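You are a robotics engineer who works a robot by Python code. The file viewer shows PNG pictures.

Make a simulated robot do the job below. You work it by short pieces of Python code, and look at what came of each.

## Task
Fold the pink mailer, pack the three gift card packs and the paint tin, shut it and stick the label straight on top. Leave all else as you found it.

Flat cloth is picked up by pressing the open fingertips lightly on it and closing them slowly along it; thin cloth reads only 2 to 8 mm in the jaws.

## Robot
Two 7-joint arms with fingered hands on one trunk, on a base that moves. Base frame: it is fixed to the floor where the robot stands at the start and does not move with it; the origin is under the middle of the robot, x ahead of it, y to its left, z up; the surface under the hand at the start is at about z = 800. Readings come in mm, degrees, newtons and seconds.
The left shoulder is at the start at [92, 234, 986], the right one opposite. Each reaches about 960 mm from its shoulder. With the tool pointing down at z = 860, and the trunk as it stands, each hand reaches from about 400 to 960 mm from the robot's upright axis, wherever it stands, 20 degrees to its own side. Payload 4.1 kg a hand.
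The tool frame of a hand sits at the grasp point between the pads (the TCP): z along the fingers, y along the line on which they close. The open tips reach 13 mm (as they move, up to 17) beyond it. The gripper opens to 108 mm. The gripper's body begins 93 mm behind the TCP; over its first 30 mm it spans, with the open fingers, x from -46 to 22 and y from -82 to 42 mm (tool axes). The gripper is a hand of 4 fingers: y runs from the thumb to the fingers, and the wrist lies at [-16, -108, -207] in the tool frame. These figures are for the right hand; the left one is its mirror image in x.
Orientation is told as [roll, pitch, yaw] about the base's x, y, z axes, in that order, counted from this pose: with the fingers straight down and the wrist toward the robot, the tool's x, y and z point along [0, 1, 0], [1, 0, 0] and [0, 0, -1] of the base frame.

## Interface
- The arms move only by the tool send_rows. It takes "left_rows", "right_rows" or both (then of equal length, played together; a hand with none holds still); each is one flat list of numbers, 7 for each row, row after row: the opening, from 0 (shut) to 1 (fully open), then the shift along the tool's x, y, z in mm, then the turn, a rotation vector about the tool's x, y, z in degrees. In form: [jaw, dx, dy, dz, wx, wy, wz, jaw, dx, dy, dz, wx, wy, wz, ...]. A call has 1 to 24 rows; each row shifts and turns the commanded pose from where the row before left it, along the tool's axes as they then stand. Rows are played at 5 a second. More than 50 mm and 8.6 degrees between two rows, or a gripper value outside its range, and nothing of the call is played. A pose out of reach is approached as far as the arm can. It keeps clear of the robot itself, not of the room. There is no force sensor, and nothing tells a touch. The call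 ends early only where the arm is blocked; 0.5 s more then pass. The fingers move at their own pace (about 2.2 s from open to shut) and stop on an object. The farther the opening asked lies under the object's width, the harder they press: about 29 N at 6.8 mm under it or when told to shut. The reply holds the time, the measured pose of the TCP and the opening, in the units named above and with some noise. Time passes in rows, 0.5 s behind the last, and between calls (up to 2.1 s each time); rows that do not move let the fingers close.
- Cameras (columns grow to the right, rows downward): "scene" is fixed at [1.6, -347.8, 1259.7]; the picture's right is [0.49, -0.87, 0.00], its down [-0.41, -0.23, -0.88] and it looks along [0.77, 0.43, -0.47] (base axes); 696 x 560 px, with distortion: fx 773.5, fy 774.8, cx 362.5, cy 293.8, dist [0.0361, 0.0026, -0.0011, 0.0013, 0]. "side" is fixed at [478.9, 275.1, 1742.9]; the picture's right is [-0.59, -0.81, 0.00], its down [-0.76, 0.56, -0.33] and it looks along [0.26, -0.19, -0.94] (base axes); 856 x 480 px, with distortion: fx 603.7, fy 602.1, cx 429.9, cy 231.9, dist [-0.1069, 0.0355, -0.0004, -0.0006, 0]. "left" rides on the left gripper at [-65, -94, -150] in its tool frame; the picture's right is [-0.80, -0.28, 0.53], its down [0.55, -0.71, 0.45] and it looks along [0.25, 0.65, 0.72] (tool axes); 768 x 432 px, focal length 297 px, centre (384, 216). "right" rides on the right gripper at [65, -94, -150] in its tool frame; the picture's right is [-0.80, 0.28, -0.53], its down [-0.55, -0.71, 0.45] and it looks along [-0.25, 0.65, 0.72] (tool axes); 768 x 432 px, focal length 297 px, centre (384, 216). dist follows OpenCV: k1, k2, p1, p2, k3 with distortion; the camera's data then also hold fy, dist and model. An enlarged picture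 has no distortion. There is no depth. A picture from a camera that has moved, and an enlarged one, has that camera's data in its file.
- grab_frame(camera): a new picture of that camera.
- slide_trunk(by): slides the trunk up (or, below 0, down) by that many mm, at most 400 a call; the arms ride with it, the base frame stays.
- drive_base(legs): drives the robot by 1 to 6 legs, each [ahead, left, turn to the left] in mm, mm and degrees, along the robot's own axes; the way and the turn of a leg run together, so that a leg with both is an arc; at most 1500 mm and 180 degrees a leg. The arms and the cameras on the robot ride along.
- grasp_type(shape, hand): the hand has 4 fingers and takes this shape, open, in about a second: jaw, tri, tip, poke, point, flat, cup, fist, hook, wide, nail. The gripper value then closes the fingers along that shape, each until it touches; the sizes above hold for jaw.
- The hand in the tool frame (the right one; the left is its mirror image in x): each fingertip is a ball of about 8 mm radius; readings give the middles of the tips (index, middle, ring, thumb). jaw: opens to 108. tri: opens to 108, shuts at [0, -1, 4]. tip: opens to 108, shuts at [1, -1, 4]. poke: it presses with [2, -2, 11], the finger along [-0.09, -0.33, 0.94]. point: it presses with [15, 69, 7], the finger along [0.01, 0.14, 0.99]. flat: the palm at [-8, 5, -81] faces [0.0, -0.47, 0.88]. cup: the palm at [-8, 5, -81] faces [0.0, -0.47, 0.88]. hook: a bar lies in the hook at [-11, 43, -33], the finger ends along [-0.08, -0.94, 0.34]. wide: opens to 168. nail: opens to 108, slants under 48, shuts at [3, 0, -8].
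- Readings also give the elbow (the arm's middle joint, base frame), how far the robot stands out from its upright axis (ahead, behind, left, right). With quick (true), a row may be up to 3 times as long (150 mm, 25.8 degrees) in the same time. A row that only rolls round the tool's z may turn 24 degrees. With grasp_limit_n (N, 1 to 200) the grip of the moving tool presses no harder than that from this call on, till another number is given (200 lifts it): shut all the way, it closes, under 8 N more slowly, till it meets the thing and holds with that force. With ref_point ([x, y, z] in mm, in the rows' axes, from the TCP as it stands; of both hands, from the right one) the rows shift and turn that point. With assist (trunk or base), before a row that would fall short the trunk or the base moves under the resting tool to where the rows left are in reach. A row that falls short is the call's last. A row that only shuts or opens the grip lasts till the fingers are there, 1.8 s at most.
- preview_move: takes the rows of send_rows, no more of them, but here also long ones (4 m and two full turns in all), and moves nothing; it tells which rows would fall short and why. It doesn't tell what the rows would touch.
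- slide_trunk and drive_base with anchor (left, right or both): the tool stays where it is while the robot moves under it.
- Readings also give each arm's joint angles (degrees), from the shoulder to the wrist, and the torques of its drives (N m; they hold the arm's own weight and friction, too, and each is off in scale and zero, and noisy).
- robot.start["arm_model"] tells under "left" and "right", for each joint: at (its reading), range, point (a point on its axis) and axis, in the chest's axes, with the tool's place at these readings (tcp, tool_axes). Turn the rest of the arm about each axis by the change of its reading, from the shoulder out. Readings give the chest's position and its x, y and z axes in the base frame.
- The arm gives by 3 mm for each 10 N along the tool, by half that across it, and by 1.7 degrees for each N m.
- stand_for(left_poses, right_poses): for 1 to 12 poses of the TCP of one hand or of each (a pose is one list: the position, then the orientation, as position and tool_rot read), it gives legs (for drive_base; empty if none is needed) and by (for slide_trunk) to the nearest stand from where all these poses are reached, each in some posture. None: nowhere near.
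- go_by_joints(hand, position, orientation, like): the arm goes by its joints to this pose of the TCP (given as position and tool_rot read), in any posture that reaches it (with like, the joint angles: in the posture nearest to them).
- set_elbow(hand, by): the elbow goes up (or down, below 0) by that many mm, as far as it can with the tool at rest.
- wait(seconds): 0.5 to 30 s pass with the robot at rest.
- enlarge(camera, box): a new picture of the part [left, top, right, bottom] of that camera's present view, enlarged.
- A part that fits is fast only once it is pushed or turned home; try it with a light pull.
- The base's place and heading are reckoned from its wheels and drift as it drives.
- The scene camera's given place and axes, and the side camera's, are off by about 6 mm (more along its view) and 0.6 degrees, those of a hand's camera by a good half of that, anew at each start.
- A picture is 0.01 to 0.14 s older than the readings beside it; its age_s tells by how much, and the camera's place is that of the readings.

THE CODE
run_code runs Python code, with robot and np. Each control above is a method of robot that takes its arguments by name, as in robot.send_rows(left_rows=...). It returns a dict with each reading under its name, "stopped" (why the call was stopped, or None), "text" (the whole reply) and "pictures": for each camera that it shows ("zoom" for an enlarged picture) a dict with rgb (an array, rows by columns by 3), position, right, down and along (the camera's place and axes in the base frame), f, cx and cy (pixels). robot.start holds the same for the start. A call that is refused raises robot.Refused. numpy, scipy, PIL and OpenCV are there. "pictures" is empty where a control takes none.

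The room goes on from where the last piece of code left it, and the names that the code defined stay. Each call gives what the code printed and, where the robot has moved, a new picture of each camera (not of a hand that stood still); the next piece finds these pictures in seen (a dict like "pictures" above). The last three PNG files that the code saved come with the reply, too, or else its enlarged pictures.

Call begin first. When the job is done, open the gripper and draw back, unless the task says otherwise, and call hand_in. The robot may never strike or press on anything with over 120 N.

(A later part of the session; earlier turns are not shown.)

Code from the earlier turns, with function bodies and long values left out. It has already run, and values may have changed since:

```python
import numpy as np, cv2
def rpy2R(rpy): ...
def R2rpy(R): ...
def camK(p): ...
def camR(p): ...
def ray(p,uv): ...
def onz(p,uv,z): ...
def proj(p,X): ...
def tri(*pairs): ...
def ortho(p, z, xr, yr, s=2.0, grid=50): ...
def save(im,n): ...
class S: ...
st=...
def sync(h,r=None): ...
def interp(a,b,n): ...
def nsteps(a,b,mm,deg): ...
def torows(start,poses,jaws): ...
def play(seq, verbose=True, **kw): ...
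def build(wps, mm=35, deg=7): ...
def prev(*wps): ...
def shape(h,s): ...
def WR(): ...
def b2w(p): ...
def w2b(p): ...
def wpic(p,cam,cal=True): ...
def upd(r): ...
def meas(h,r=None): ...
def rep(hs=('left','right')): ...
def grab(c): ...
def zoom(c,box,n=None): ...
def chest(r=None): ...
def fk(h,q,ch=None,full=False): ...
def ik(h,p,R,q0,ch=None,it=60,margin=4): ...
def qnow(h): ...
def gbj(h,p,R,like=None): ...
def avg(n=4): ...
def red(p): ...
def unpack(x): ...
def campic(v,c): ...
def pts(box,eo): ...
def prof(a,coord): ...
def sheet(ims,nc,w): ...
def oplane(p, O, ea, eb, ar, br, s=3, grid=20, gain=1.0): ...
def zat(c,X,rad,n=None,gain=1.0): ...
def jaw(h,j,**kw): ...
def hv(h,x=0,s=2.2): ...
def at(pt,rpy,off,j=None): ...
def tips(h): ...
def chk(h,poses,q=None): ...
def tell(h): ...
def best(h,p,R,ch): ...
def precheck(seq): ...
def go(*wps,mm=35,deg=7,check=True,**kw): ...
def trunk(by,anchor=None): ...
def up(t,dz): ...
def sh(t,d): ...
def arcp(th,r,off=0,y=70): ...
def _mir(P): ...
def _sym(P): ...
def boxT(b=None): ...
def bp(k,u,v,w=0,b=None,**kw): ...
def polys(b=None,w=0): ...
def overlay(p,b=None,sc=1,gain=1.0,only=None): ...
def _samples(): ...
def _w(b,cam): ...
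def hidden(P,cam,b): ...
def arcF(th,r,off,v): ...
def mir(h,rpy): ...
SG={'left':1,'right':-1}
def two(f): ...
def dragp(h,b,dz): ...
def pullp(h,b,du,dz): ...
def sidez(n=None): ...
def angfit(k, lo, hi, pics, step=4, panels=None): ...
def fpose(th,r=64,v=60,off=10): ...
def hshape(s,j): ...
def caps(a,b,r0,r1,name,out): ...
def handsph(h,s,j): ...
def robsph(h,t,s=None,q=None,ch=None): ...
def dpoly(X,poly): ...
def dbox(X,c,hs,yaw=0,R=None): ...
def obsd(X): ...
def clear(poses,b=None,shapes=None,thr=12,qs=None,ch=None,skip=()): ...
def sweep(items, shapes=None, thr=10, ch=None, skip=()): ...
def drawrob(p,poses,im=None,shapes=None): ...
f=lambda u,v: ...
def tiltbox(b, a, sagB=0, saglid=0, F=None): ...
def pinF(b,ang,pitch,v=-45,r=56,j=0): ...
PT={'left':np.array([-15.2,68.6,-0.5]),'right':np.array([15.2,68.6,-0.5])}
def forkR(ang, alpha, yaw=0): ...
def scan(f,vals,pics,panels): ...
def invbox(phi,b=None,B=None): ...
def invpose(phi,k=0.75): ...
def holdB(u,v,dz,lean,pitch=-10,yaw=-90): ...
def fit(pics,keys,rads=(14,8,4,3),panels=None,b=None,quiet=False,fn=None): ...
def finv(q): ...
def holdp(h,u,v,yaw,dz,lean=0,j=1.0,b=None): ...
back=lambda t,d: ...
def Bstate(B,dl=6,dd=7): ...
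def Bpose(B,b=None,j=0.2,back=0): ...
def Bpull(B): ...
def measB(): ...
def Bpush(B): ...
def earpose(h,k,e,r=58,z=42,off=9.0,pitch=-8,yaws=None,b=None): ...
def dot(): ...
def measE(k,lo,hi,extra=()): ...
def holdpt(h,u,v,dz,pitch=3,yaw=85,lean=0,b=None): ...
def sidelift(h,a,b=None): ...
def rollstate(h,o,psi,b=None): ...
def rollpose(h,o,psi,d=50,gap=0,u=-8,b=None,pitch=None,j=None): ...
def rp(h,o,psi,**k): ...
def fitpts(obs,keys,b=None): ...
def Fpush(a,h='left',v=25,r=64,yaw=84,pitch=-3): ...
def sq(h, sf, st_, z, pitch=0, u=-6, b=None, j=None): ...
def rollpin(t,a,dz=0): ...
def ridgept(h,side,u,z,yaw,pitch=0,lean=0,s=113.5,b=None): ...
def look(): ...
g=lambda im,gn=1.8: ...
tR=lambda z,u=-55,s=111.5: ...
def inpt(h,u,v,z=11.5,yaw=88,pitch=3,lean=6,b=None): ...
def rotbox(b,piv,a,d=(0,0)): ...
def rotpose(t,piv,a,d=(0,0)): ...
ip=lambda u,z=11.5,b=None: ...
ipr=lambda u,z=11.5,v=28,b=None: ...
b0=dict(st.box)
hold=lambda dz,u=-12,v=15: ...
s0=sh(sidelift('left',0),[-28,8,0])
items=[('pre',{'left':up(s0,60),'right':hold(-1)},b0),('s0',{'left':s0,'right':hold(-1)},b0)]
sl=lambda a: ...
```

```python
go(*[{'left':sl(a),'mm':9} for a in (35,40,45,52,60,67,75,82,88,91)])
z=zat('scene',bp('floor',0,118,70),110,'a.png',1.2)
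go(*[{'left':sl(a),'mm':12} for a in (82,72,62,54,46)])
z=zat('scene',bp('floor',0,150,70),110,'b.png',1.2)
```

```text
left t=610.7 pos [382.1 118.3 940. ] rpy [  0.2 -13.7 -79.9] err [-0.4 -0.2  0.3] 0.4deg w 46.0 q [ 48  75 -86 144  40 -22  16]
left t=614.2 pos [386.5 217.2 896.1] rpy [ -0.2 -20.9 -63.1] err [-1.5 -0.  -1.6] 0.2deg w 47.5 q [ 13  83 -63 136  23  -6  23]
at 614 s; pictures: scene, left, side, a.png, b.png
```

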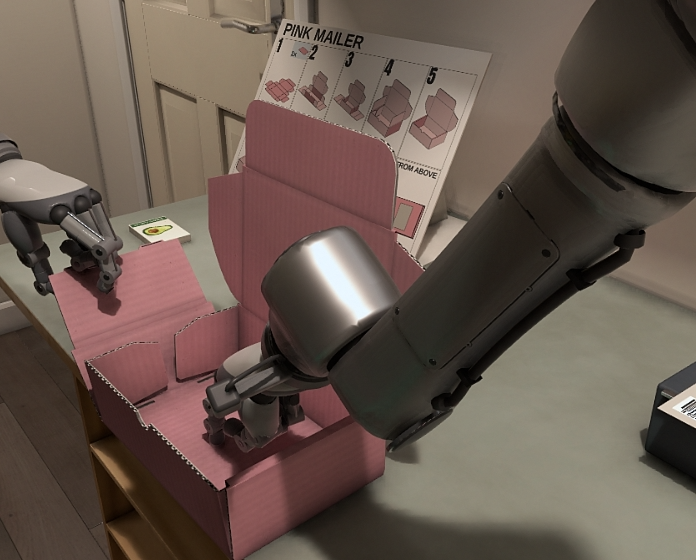

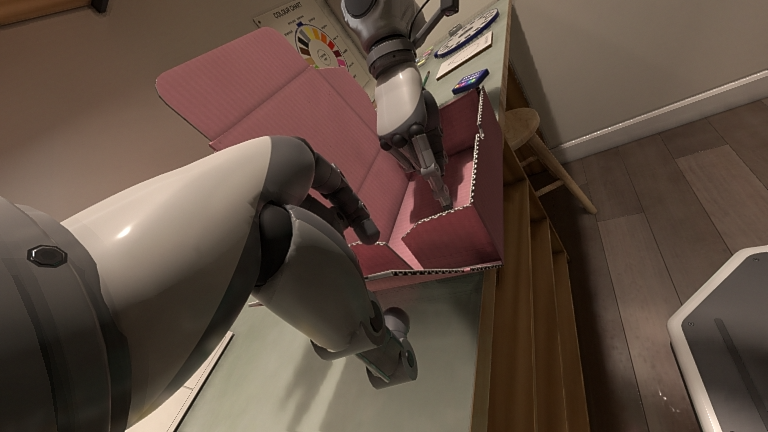

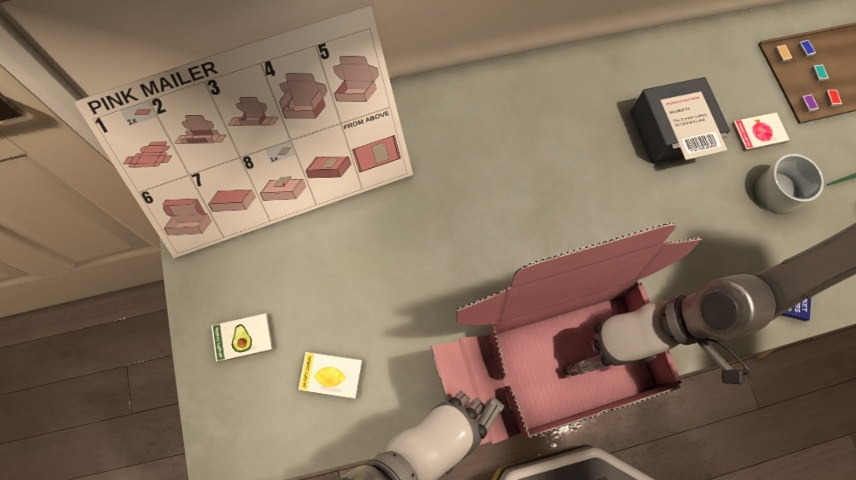

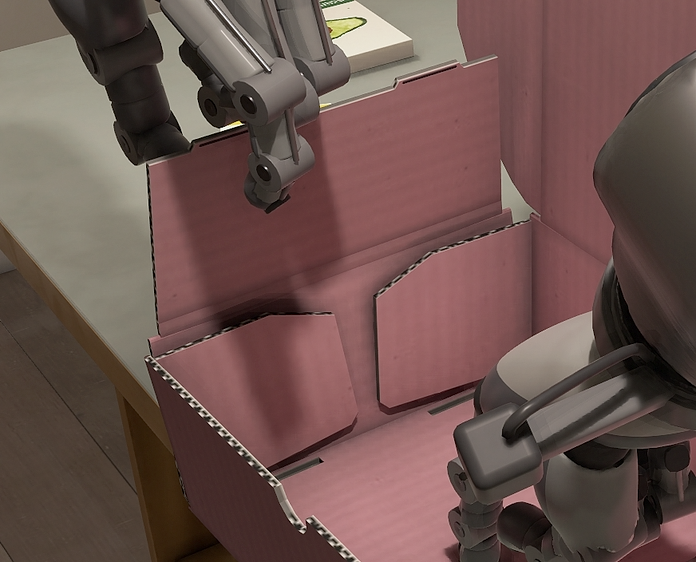

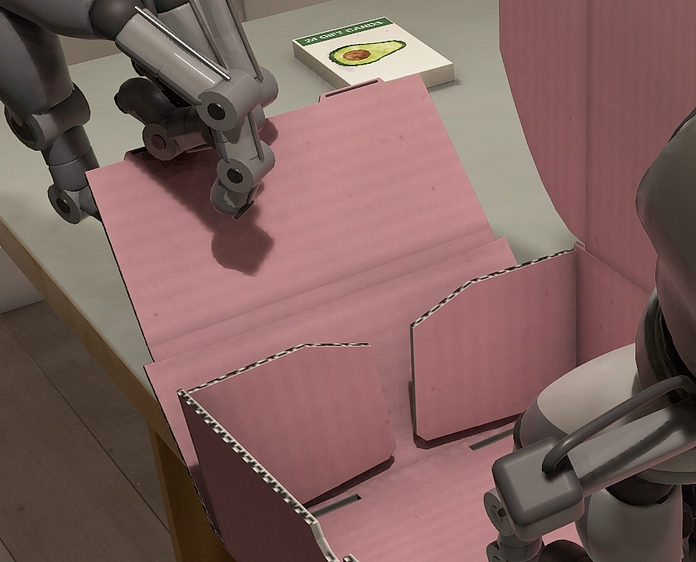

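```python
st.box['oL']=52; b0=dict(st.box)
t=st.cmd['left']
d=boxT({**b0})['oL'][0][:,1]
w1=sh(t,d*30+np.array([0,0,0])); w2=sh(t,d*45+np.array([10,25,5]))
seq=build([{'left':w1,'mm':10},{'left':w2}])
sweep([(i,{'left':p},b0) for i,p in enumerate(seq['left'])],thr=8)
go({'left':w1,'mm':10},{'left':w2})
pics=[sidez(),grab('right'),grab('scene'),grab('left')]
scan(lambda a:{**st.box,'oL':a},np.arange(40,70),pics,['oL','iL','rL'])
fit(pics,['x','y','yaw','oL','iL'],rads=(6,4,3))
b0=dict(st.box)
save(sheet([overlay(p) for p in pics],2,768),'a.png')
```

```text
l:middletip/iL 4@0; l:middle2/iL 4@0; l:ring2/iL 6@0; l:ringtip/iL 6@0
left t=616.4 pos [394.5 270.8 935.4] rpy [ -0.2 -20.9 -63.1] err [-2.4  1.  -2.9] 0.2deg w 47.5 q [ 22  95 -71 136  27   6  24]
scan 48 9.02 vs 7.51
fit {'x': 437.0, 'y': 27.7, 'yaw': 2.0, 'oL': 47.8, 'iL': 8.8} n 601 med 0.70 {'oL': 30, 'iL': 74}
at 616 s; pictures: scene, left, side, a.png
```

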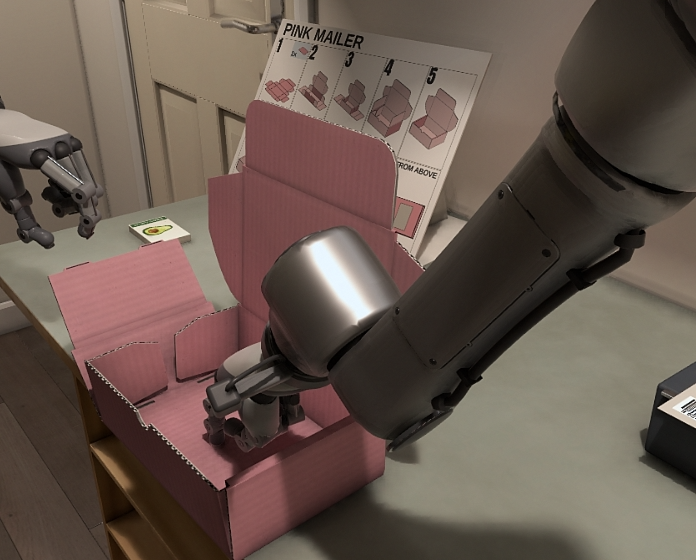

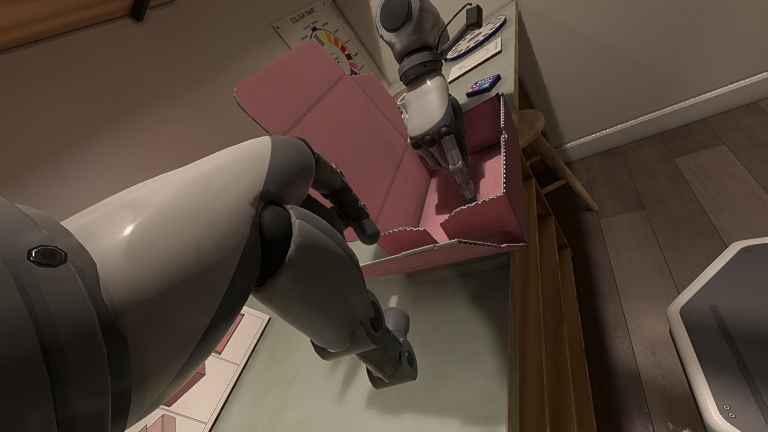

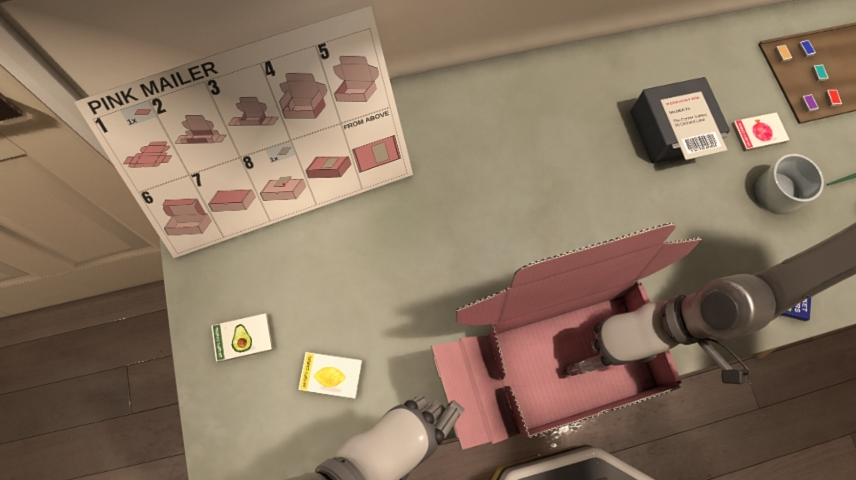

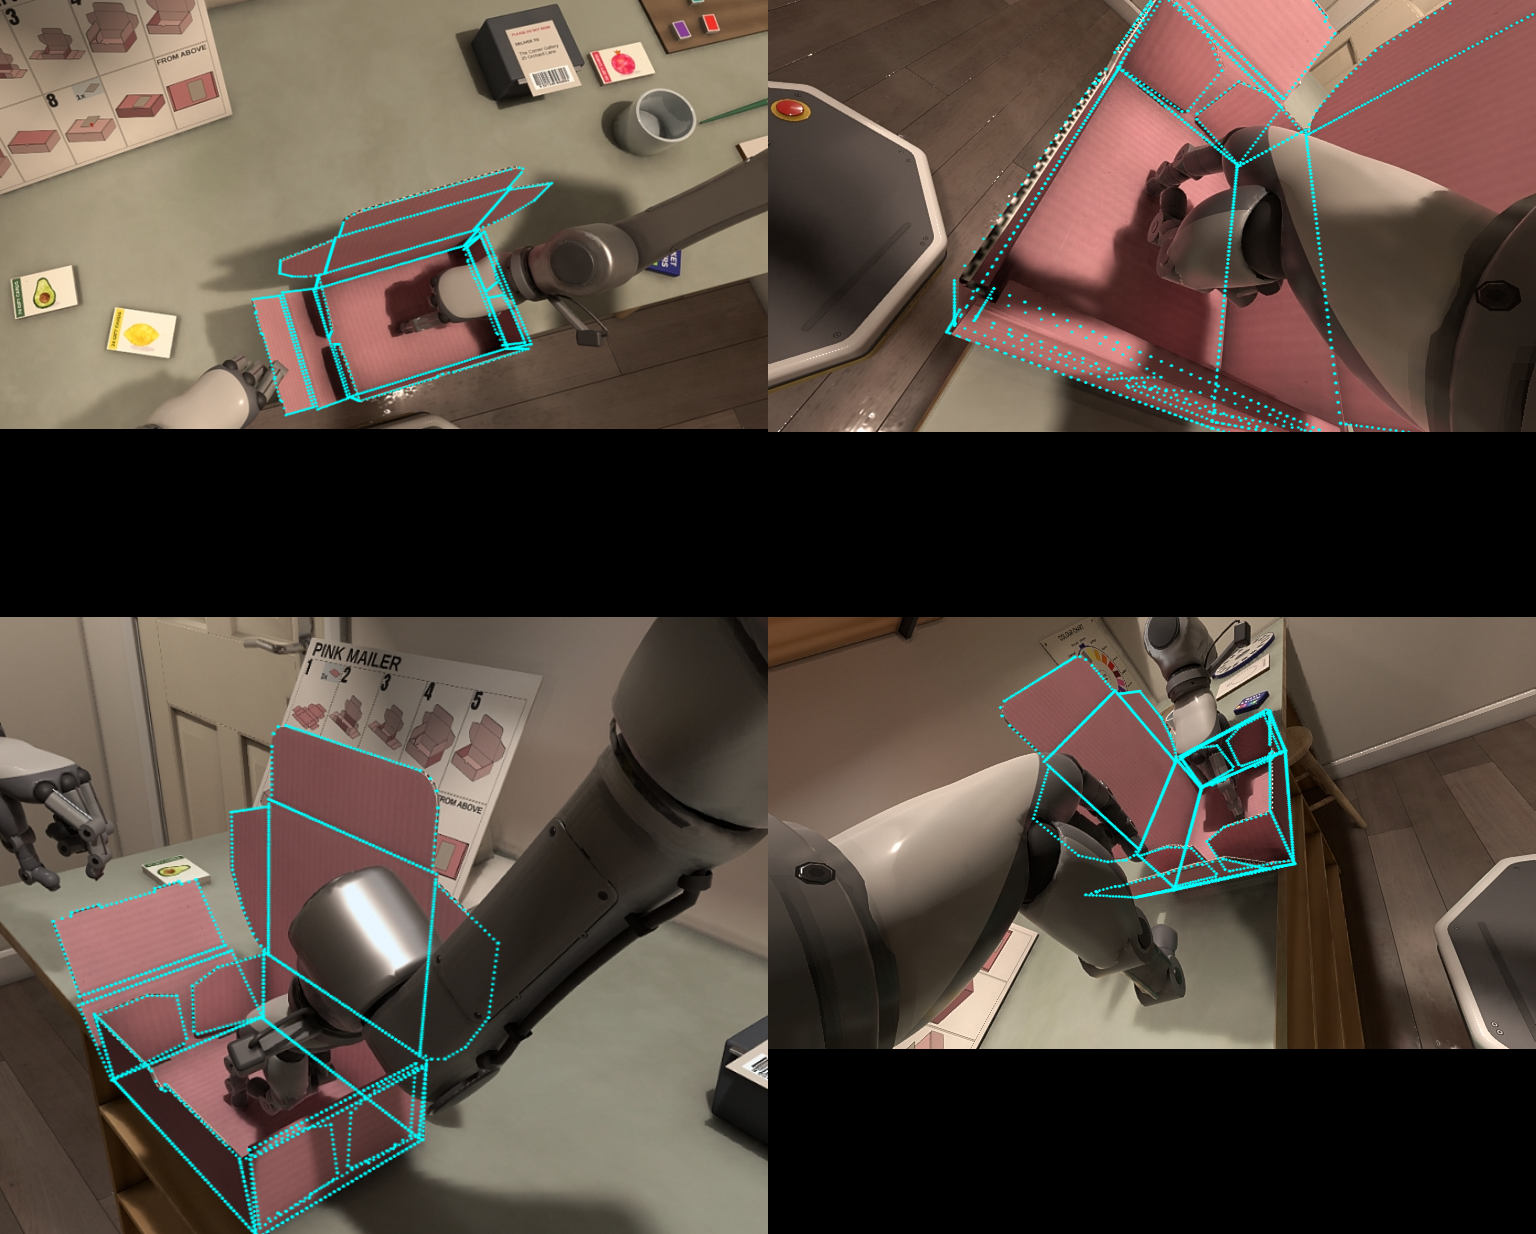

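```python
def outpt(u,v,z=13,yaw=35,pitch=0,h='right',b=None):
    b=b or b0
    return at(bp('floor',u,v,z,b=b),[0,pitch,b['yaw']-SG[h]*yaw],PT[h])
l2=at([430,330,930],[0,-25,-80],[0,0,0])
vp=14
wps=[{'right':hold(15),'mm':8},{'right':hold(95),'left':l2},{'right':outpt(-105,vp,102,yaw=45)},{'right':outpt(-105,vp,13),'mm':25},{'right':outpt(-88,vp),'mm':8}]
seq=build(wps)
sweep([(i,{'left':p,'right':q},b0) for i,(p,q) in enumerate(zip(seq['left'],seq['right']))],thr=10)
print(precheck(seq))
b1={**b0,'x':b0['x']+60,'y':b0['y']-12}
pathA=[(30,5),(36,5),(43,7),(50,10),(57,14),(64,18),(71,22),(78,25),(84,30),(88,36),(90,45),(90,53),(90,60)]
pathB=[(90,p) for p in range(66,143,8)]
items=[((o,p),{'left':rp('left',o,p,b=b1),'right':holdpt('right',-12,5,0,yaw=85,lean=-3,b=b1)},rollstate('left',max(o,48),max(p,9),b1)) for o,p in pathA+pathB]
sweep(items,shapes={'left':'jaw'},thr=10)
chk('left',[rp('left',o,p,b=b1) for o,p in (pathA+pathB)[::4]])
```

```text
r:IK -21@11; r:ring1/F -1@18; r:indextip/F 1@18; r:indextip/floor 2@0; r:ring2/F 3@18; r:index2/F 3@18; r:indextip/table 4@0; r:index1/F 9@18; r:middle1/F 9@18
PREVIEW (19 rows): ['right hand would fall short: row 12 (row 12: joint 3, 4 at its end (1 is at the shoulder); short by 22.0 mm and 6.0 degrees; another posture of the arm reaches the last pose; with assist the robot looks for a place from which the rows are in reach)']
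False
l:middletip/iL -4@(50, 10); l:middle2/iL -4@(50, 10); l:ringtip/iL -1@(50, 10); l:ring2/iL -1@(50, 10); r:indextip/floor -0@(30, 5); l:indextip/iL 0@(90, 138); l:thumbtip/oL 1@(90, 122); l:thumb2/oL 2@(90, 138); l:thumbtip/rL 3@(90, 122); l:thumb2/rL 3@(90, 122); r:indextip/table 3@(30, 5); l:thumbtip/eFL 4@(90, 138); l:index2/iL 4@(50, 10); l:thumbtip/table 4@(30, 5); l:thumb2/eFL 5@(90, 138); l:thumbtip/eBL 7@(90, 138); l:thumbtip/iL 10@(90, 122); l:thumb2/iL 10@(90, 122); l:thumb2/eBL 10@(90, 138)
left [479.3 287.  842.2] [ -0. -45. -88.] q [  44   67 -101   78   15   69   30] e 0.0 0.0 elbow [ 264.5  559.6 1163.3] wrist [487.6 510.3 912.1]
left [481.  239.3 895.2] [ -0.  -40.7 -88. ] q [  50   72 -100   94   13   54   34] e 0.0 0.0 elbow [ 264.4  571.8 1207.8] wrist [489.5 456.8 981.4]
left [483.6 167.6 912.1] [  0.  -34.3 -88. ] q [  56   70 -101  105   11   37   40] e 0.0 0.0 elbow [ 288.8  559.4 1220. ] wrist [ 492.4  374.1 1022. ]
left [484.9 131.3 895. ] [  0. -30. -88.] q [  58   66 -102  106    9   28   42] e 0.0 0.0 elbow [ 311.4  541.6 1210.8] wrist [ 494.   329.  1020.2]
left [485.6 112.4 879.1] [  0. -22. -88.] q [  64   63 -107  108    6   19   47] e 0.0 0.0 elbow [ 338.9  521.2 1223. ] wrist [ 495.4  290.7 1030.5]
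left [485.6 112.4 859.7] [  0.   -6.5 -88. ] q [  79   56 -123  109    3    8   58] e 0.0 0.0 elbow [ 388.2  474.3 1275.4] wrist [ 497.1  243.9 1053. ]
at 616 s; pictures: scene, side
```

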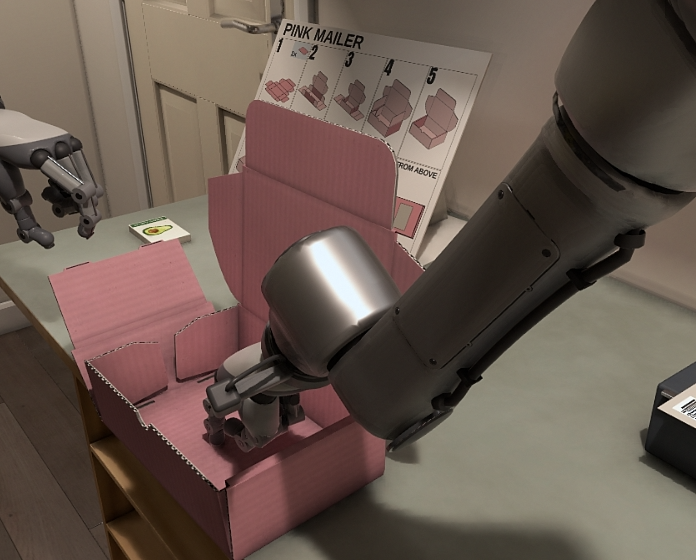

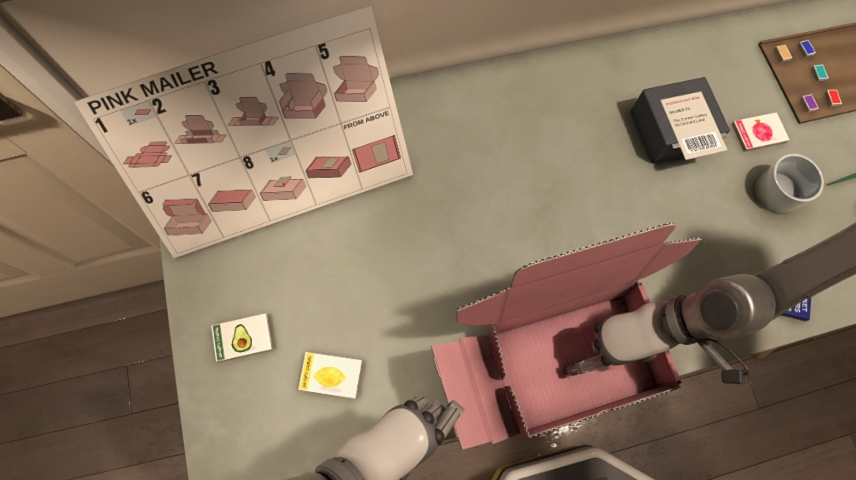

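```python
go({'left':l2},verbose=False)
h0=hold(-4)
go({'right':h0,'mm':3},{'right':sh(h0,[14,-3,0]),'mm':3})
st.box['x']+=7
pics=[sidez(),grab('right'),grab('scene'),grab('left')]
scan(lambda a:{**st.box,'x':a},np.arange(430,460),pics,['F','oR','tuck','dL','iL'])
fit(pics,['x','y','yaw'],rads=(6,4,3)); dot()
```

```text
right t=619.2 pos [449.5 -30.  812. ] rpy [-2.6  2.  87.4] err [-0.5 -0.   2.1] 1.1deg w 0.1 q [  84   40 -130  108  -21   -8   92]
scan 444 23.27 vs 13.59
fit {'x': 444.0, 'y': 27.2, 'yaw': 2.4} n 631 med 0.66 {}
at 619 s; pictures: scene, right, left, side
```

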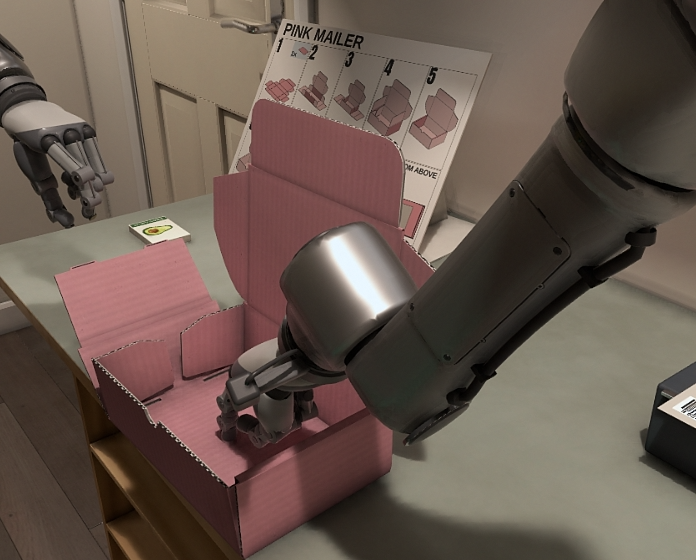

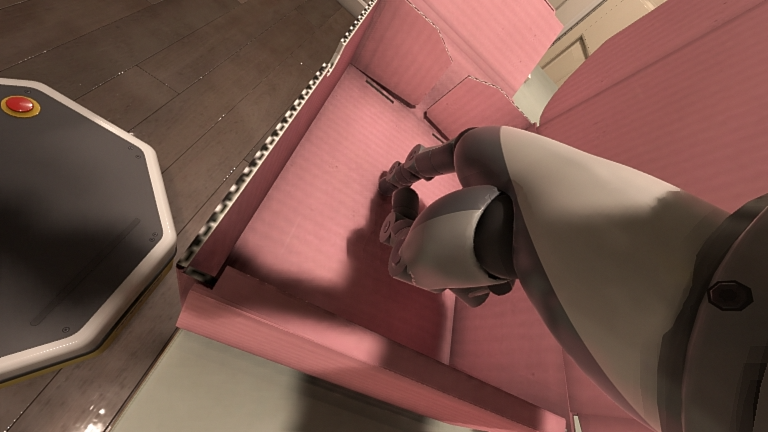

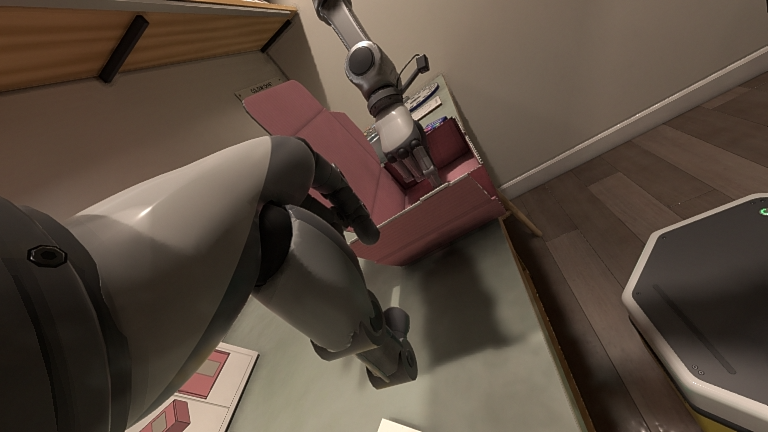

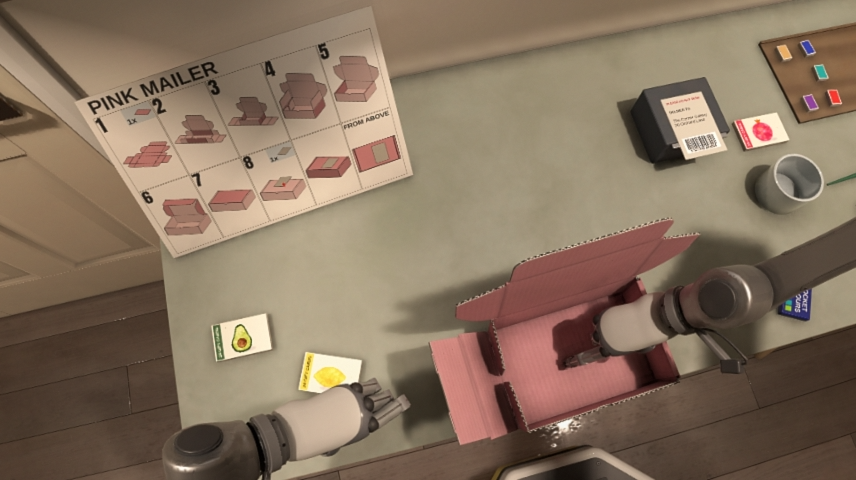

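```python
go({'right':sh(h0,[39,-10,0]),'mm':5})
def refit(keys=('x','y','yaw'),scanx=None,cams=None,rads=(6,4,3)):
    pics=[sidez(),grab('right'),grab('scene'),grab('left')]
    if scanx is not None: scan(lambda a:{**st.box,'x':a},np.arange(*scanx),pics,['F','oR','tuck','dL','iL','dR'])
    fit(pics,list(keys),rads=rads); dot(); return pics
pics=refit(scanx=(440,480),rads=(8,6,4,3)); tell('right')
```

```text
right t=620.9 pos [474.3 -36.4 812.6] rpy [-2.7  1.9 87.3] err [-0.7  0.6  2.7] 1.1deg w 0.1 q [  83   41 -129  104  -20   -4   91]
scan 459 25.01 vs 12.69
fit {'x': 458.2, 'y': 23.4, 'yaw': 2.4} n 744 med 0.87 {}
right err [-0.7  0.6  2.7] tips tool [[15.8, 68.2, -0.6], [-10.2, -6.8, -61.5], [-26.9, -11.4, -67.8], [10.7, 34.1, -29.1]] 
    W [[461.7, 32.4, 810.2], [481.4, -41.5, 874.7], [497.5, -46.6, 881.9], [463.9, -0.8, 840.0]]
at 621 s; pictures: scene, right, side
```

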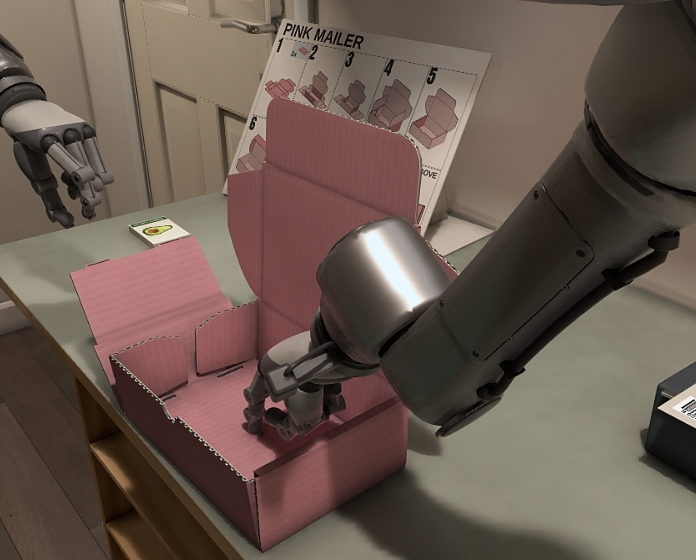

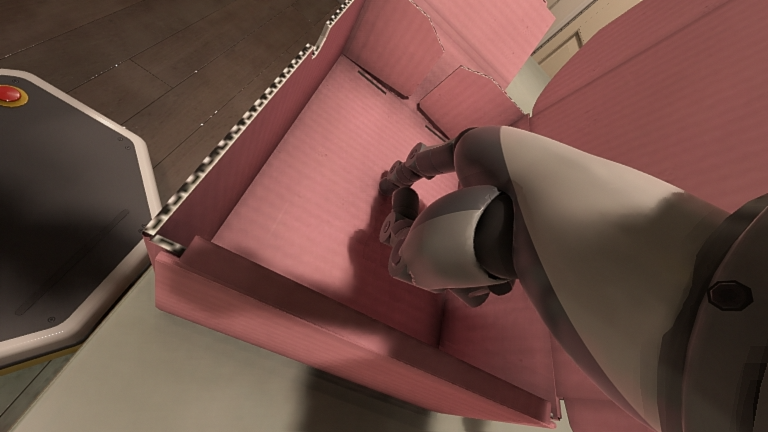

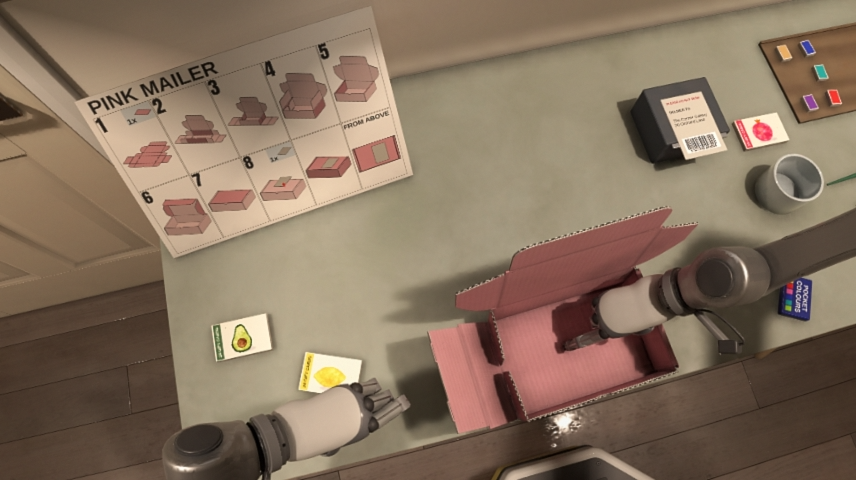

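```python
b0=dict(st.box)
h1=lambda dz: holdpt('right',-50,18,dz,yaw=85,lean=-3,b=b0)
go({'right':up(st.cmd['right'],14),'mm':6},{'right':h1(10)},{'right':h1(-4),'mm':5},{'right':sh(h1(-4),[62,-20,0]),'mm':5},{'right':sh(h1(8),[62,-20,0]),'mm':6})
st.box['y']-=10
pics=refit(scanx=(470,520),rads=(10,8,6,4,3)); tell('right'); b0=dict(st.box)
```

```text
right t=626.2 pos [481.7 -50.3 821. ] rpy [-3.   2.8 87.4] err [ 0.3 -0.5 -0.9] 0.2deg w 103.8 q [  84   42 -130  105  -18   -3   88]
scan 510 19.84 vs 10.95
fit {'x': 511.4, 'y': 8.4, 'yaw': 5.0} n 864 med 0.85 {}
right err [ 0.3 -0.5 -0.9] tips tool [[13.7, 66.2, -0.4], [-10.2, -6.8, -61.5], [-26.9, -11.4, -67.8], [10.7, 34.1, -29.1]] 
    W [[471.0, 16.3, 817.4], [488.5, -54.4, 883.2], [504.6, -59.4, 890.6], [471.1, -14.3, 847.8]]
at 626 s; pictures: scene, right, side
```

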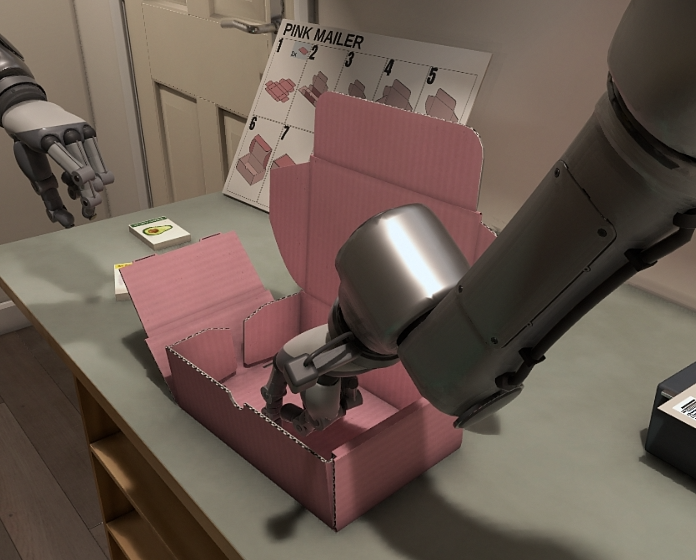

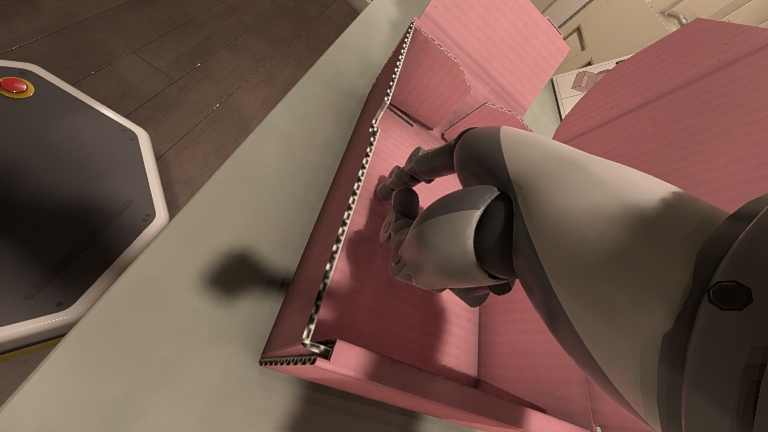

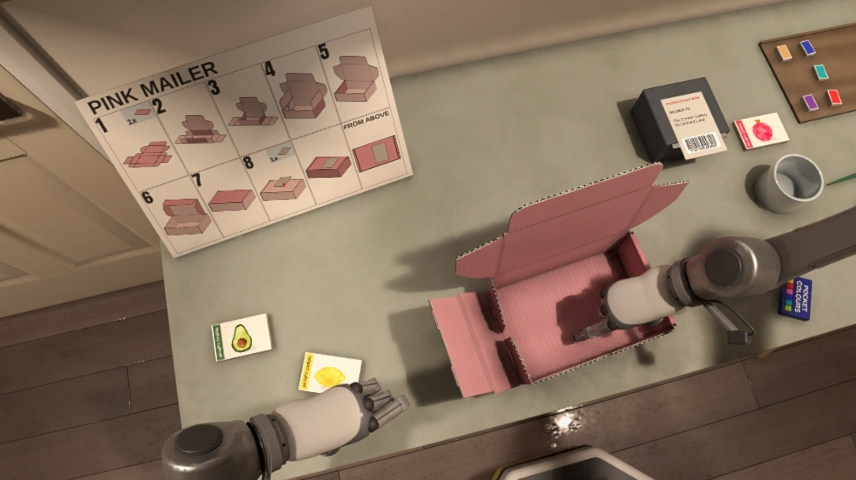

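```python
shape('left','jaw'); jaw('left',0.6,verbose=False,grasp_limit_n=200)
pics=refit(keys=('x','y','yaw','oL','iL','F','B'),rads=(4,3)); b0=dict(st.box)
hold=lambda dz,u=-12,v=5: holdpt('right',u,v,dz,yaw=85,lean=-3,b=b0)
s0=rp('left',34,6)
wps=[{'left':sh(s0,[0,30,50]),'right':hold(8)},{'left':sh(s0,[0,10,8])},{'left':s0,'mm':10}]
seq=build(wps)
sweep([(i,{'left':p,'right':q},b0) for i,(p,q) in enumerate(zip(seq['left'],seq['right']))],thr=12)
pathA=[(36,6),(43,7),(50,10),(57,14),(64,18),(71,22),(78,25),(84,30),(88,36),(90,45),(90,53),(90,60)]
items=[((o,p),{'left':rp('left',o,p),'right':hold(0)},rollstate('left',max(o,48),max(p,9),b0)) for o,p in pathA+pathB]
sweep(items,thr=10,skip=('iL',))
print(precheck(build(wps+[{'left':rp('left',o,p)} for o,p in pathA+pathB])))
```

```text
left jaw [[-5.6, 60.3, 4.4], [10.2, 51.9, 5.0], [27.5, 54.8, 1.4], [7.1, -59.8, 1.3]]
fit {'x': 511.5, 'y': 8.0, 'yaw': 5.0, 'oL': 49.0, 'iL': 0.4, 'F': 85.3, 'B': 84.6} n 889 med 0.88 {'oL': 54, 'iL': 62, 'F': 122, 'B': 5}
r:indextip/floor 8@0; r:indextip/table 11@1
r:indextip/floor -0@(36, 6); l:thumbtip/oL 1@(90, 122); l:thumb2/oL 2@(90, 138); l:thumbtip/rL 3@(90, 122); l:thumb2/rL 3@(90, 122); r:indextip/table 3@(36, 6); l:thumbtip/eFL 4@(90, 138); l:thumb2/eFL 5@(90, 138); l:thumbtip/eBL 7@(90, 138); l:thumb2/eBL 10@(90, 138)
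True
at 629 s; pictures: scene, left, side
```

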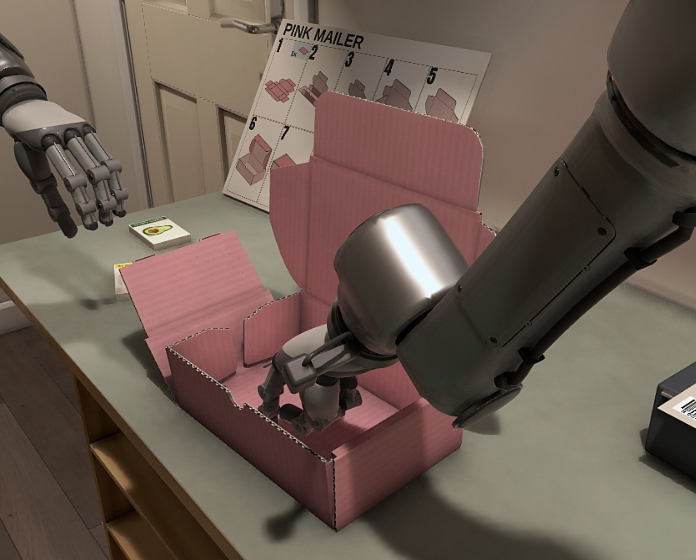

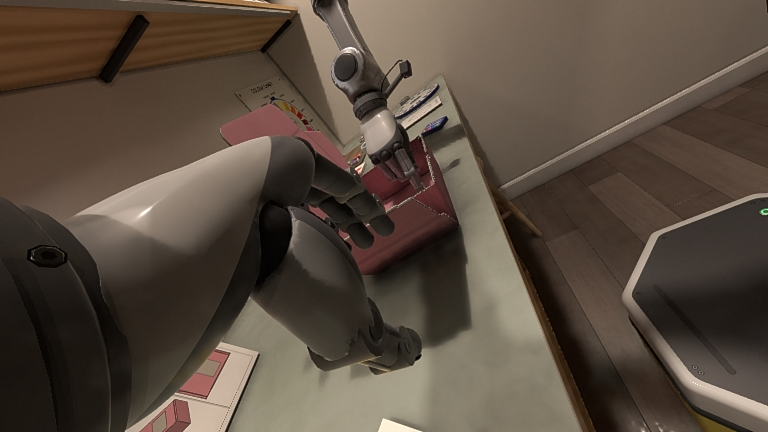

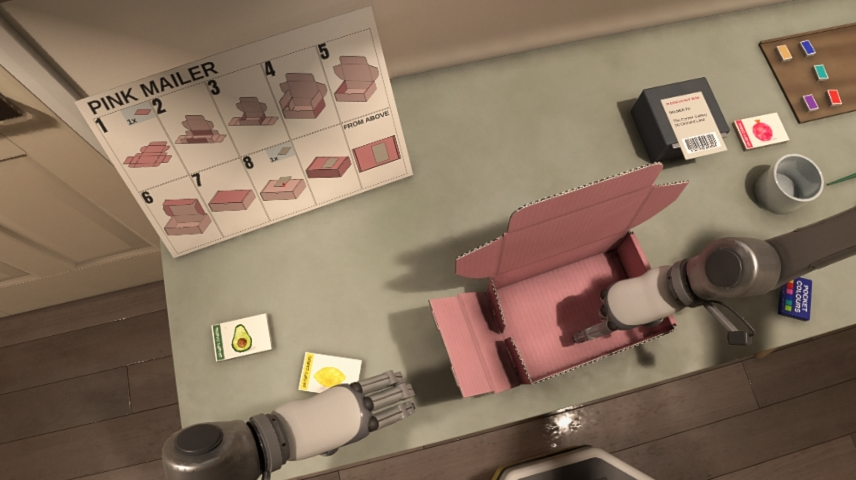

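```python
go(*wps,verbose=False)
go({'right':hold(-6),'mm':5},verbose=False)
go(*[{'left':rp('left',o,p),'mm':9} for o,p in pathA[:7]])
z=zat('scene',bp('floor',0,118,70),110,'a.png',1.2)
go(*[{'left':rp('left',o,p),'mm':8} for o,p in pathA[7:]])
z=zat('scene',bp('floor',0,118,70),110,'b.png',1.2)
```

```text
left t=637.1 pos [488.2 177.3 912.2] rpy [ -0.  -35.7 -85. ] err [-0.6  0.2 -0.6] 0.1deg w 79.4 q [ 49  72 -93 105   8  36  42]
left t=639.4 pos [491.5 124.4 894.6] rpy [ -0.1 -30.  -85. ] err [-2.   1.5 -0.4] 0.1deg w 74.4 q [ 54  66 -96 108   5  25  46]
at 639 s; pictures: scene, right, left, side, a.png, b.png
```

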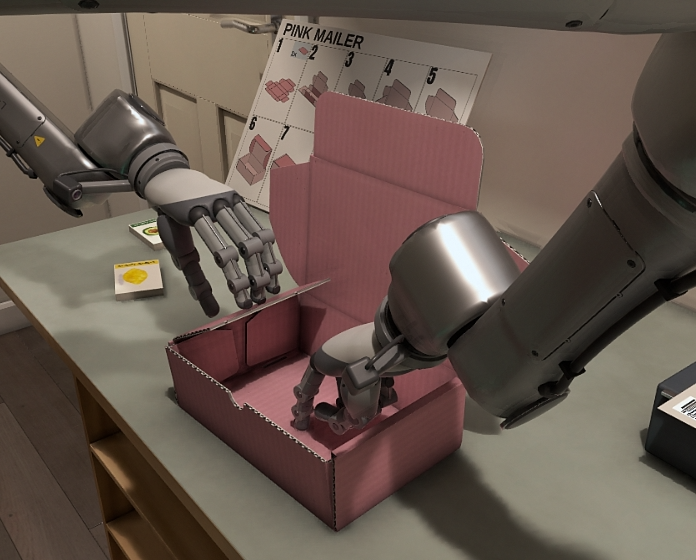

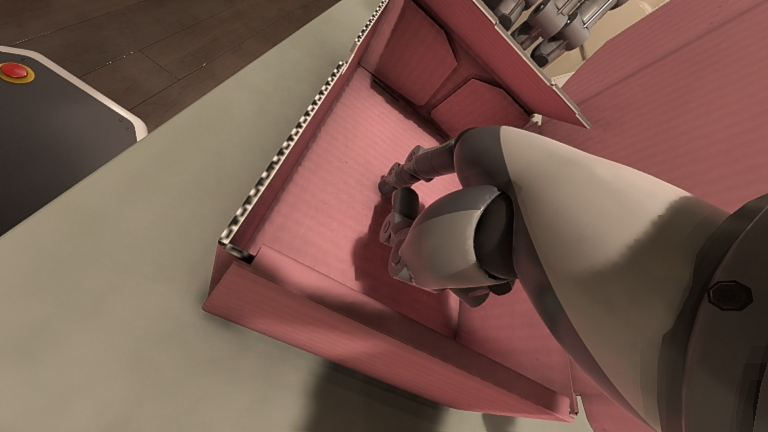

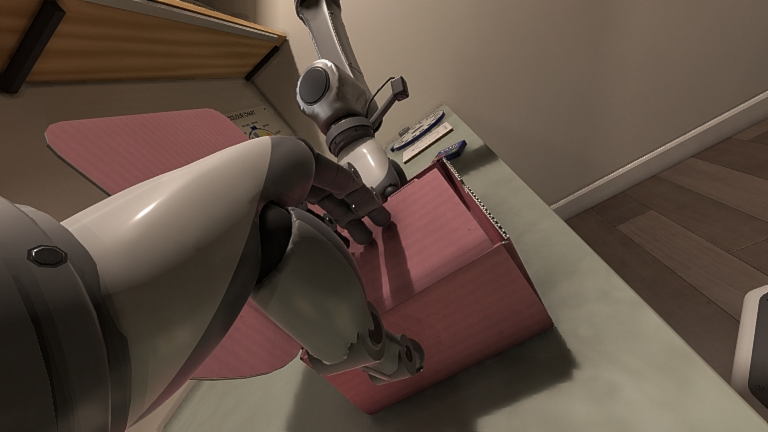

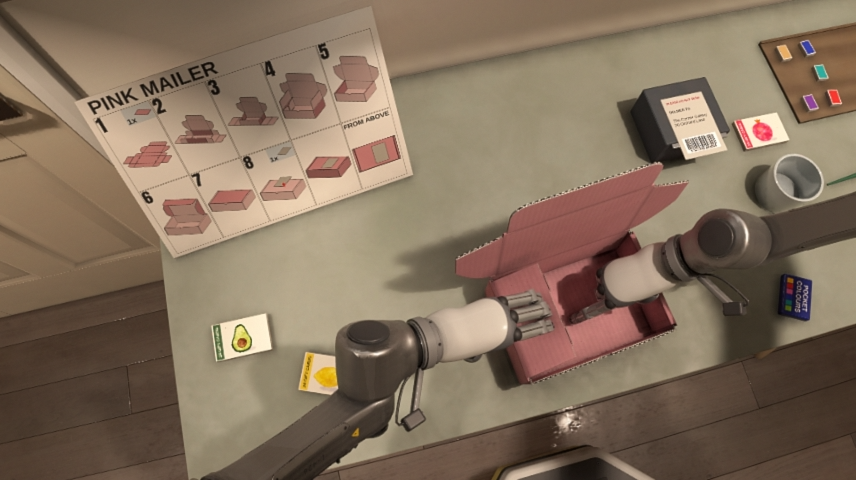

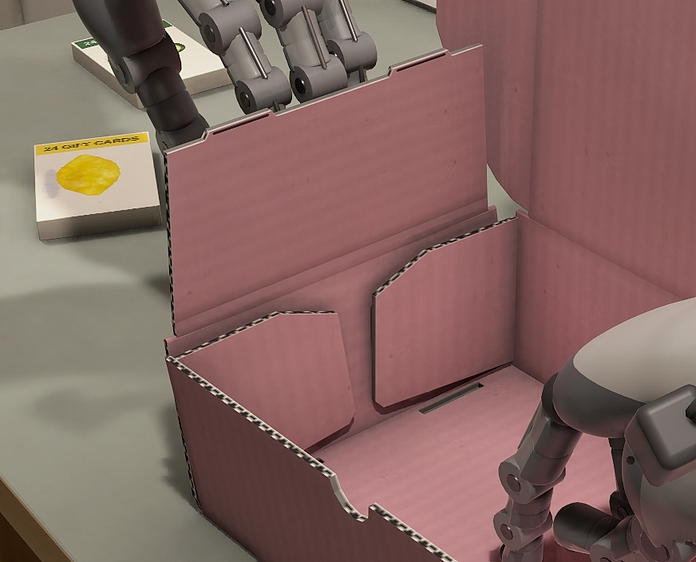

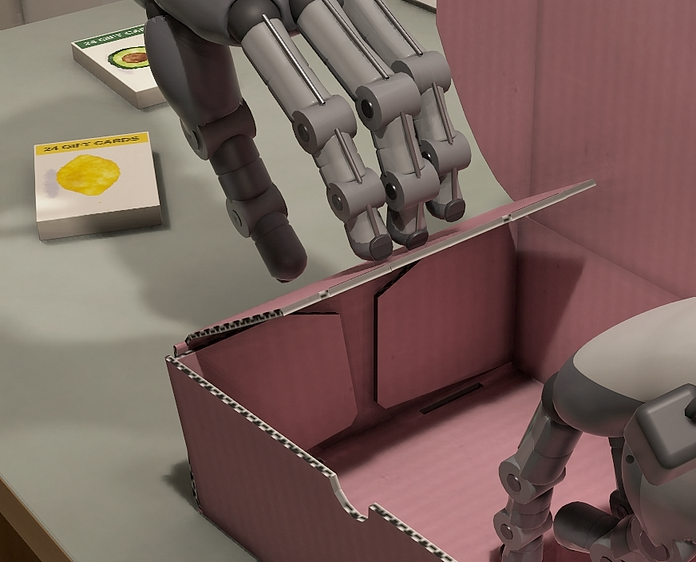

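```python
go(*[{'left':rp('left',90,p),'mm':7} for p in (66,74,82,90,98,106)])
z=zat('scene',bp('floor',-20,100,60),90,'a.png',1.2)
go(*[{'left':rp('left',90,p),'mm':6} for p in (114,122,130,136,142)])
z=zat('scene',bp('floor',-20,100,60),90,'b.png',1.2); tell('left')
z=zat('left',bp('floor',-70,114,70),40,'c.png',1.3)
```

```text
left t=641.3 pos [494.4 102.8 868.1] rpy [  0.2 -14.3 -84.7] err [-0.8 -0.2 -1.3] 0.5deg w 49.7 q [  69   60 -112  110    1   10   58]
left t=643.0 pos [494.3 108.5 844.7] rpy [  0.1  -1.7 -84.7] err [-0.5  0.5 -1.9] 0.4deg w 39.6 q [  82   54 -126  110    2    3   64]
left err [-0.5  0.5 -1.9] tips tool [[-7.8, 25.3, 4.0], [10.2, 28.5, 4.1], [27.8, 23.4, 1.1], [2.0, -24.6, 2.2]] 
    W [[488.9, 82.5, 841.4], [507.1, 81.0, 841.5], [524.2, 87.8, 844.3], [494.1, 133.1, 841.8]]
at 643 s; pictures: scene, right, left, side, a.png, b.png, c.png
```

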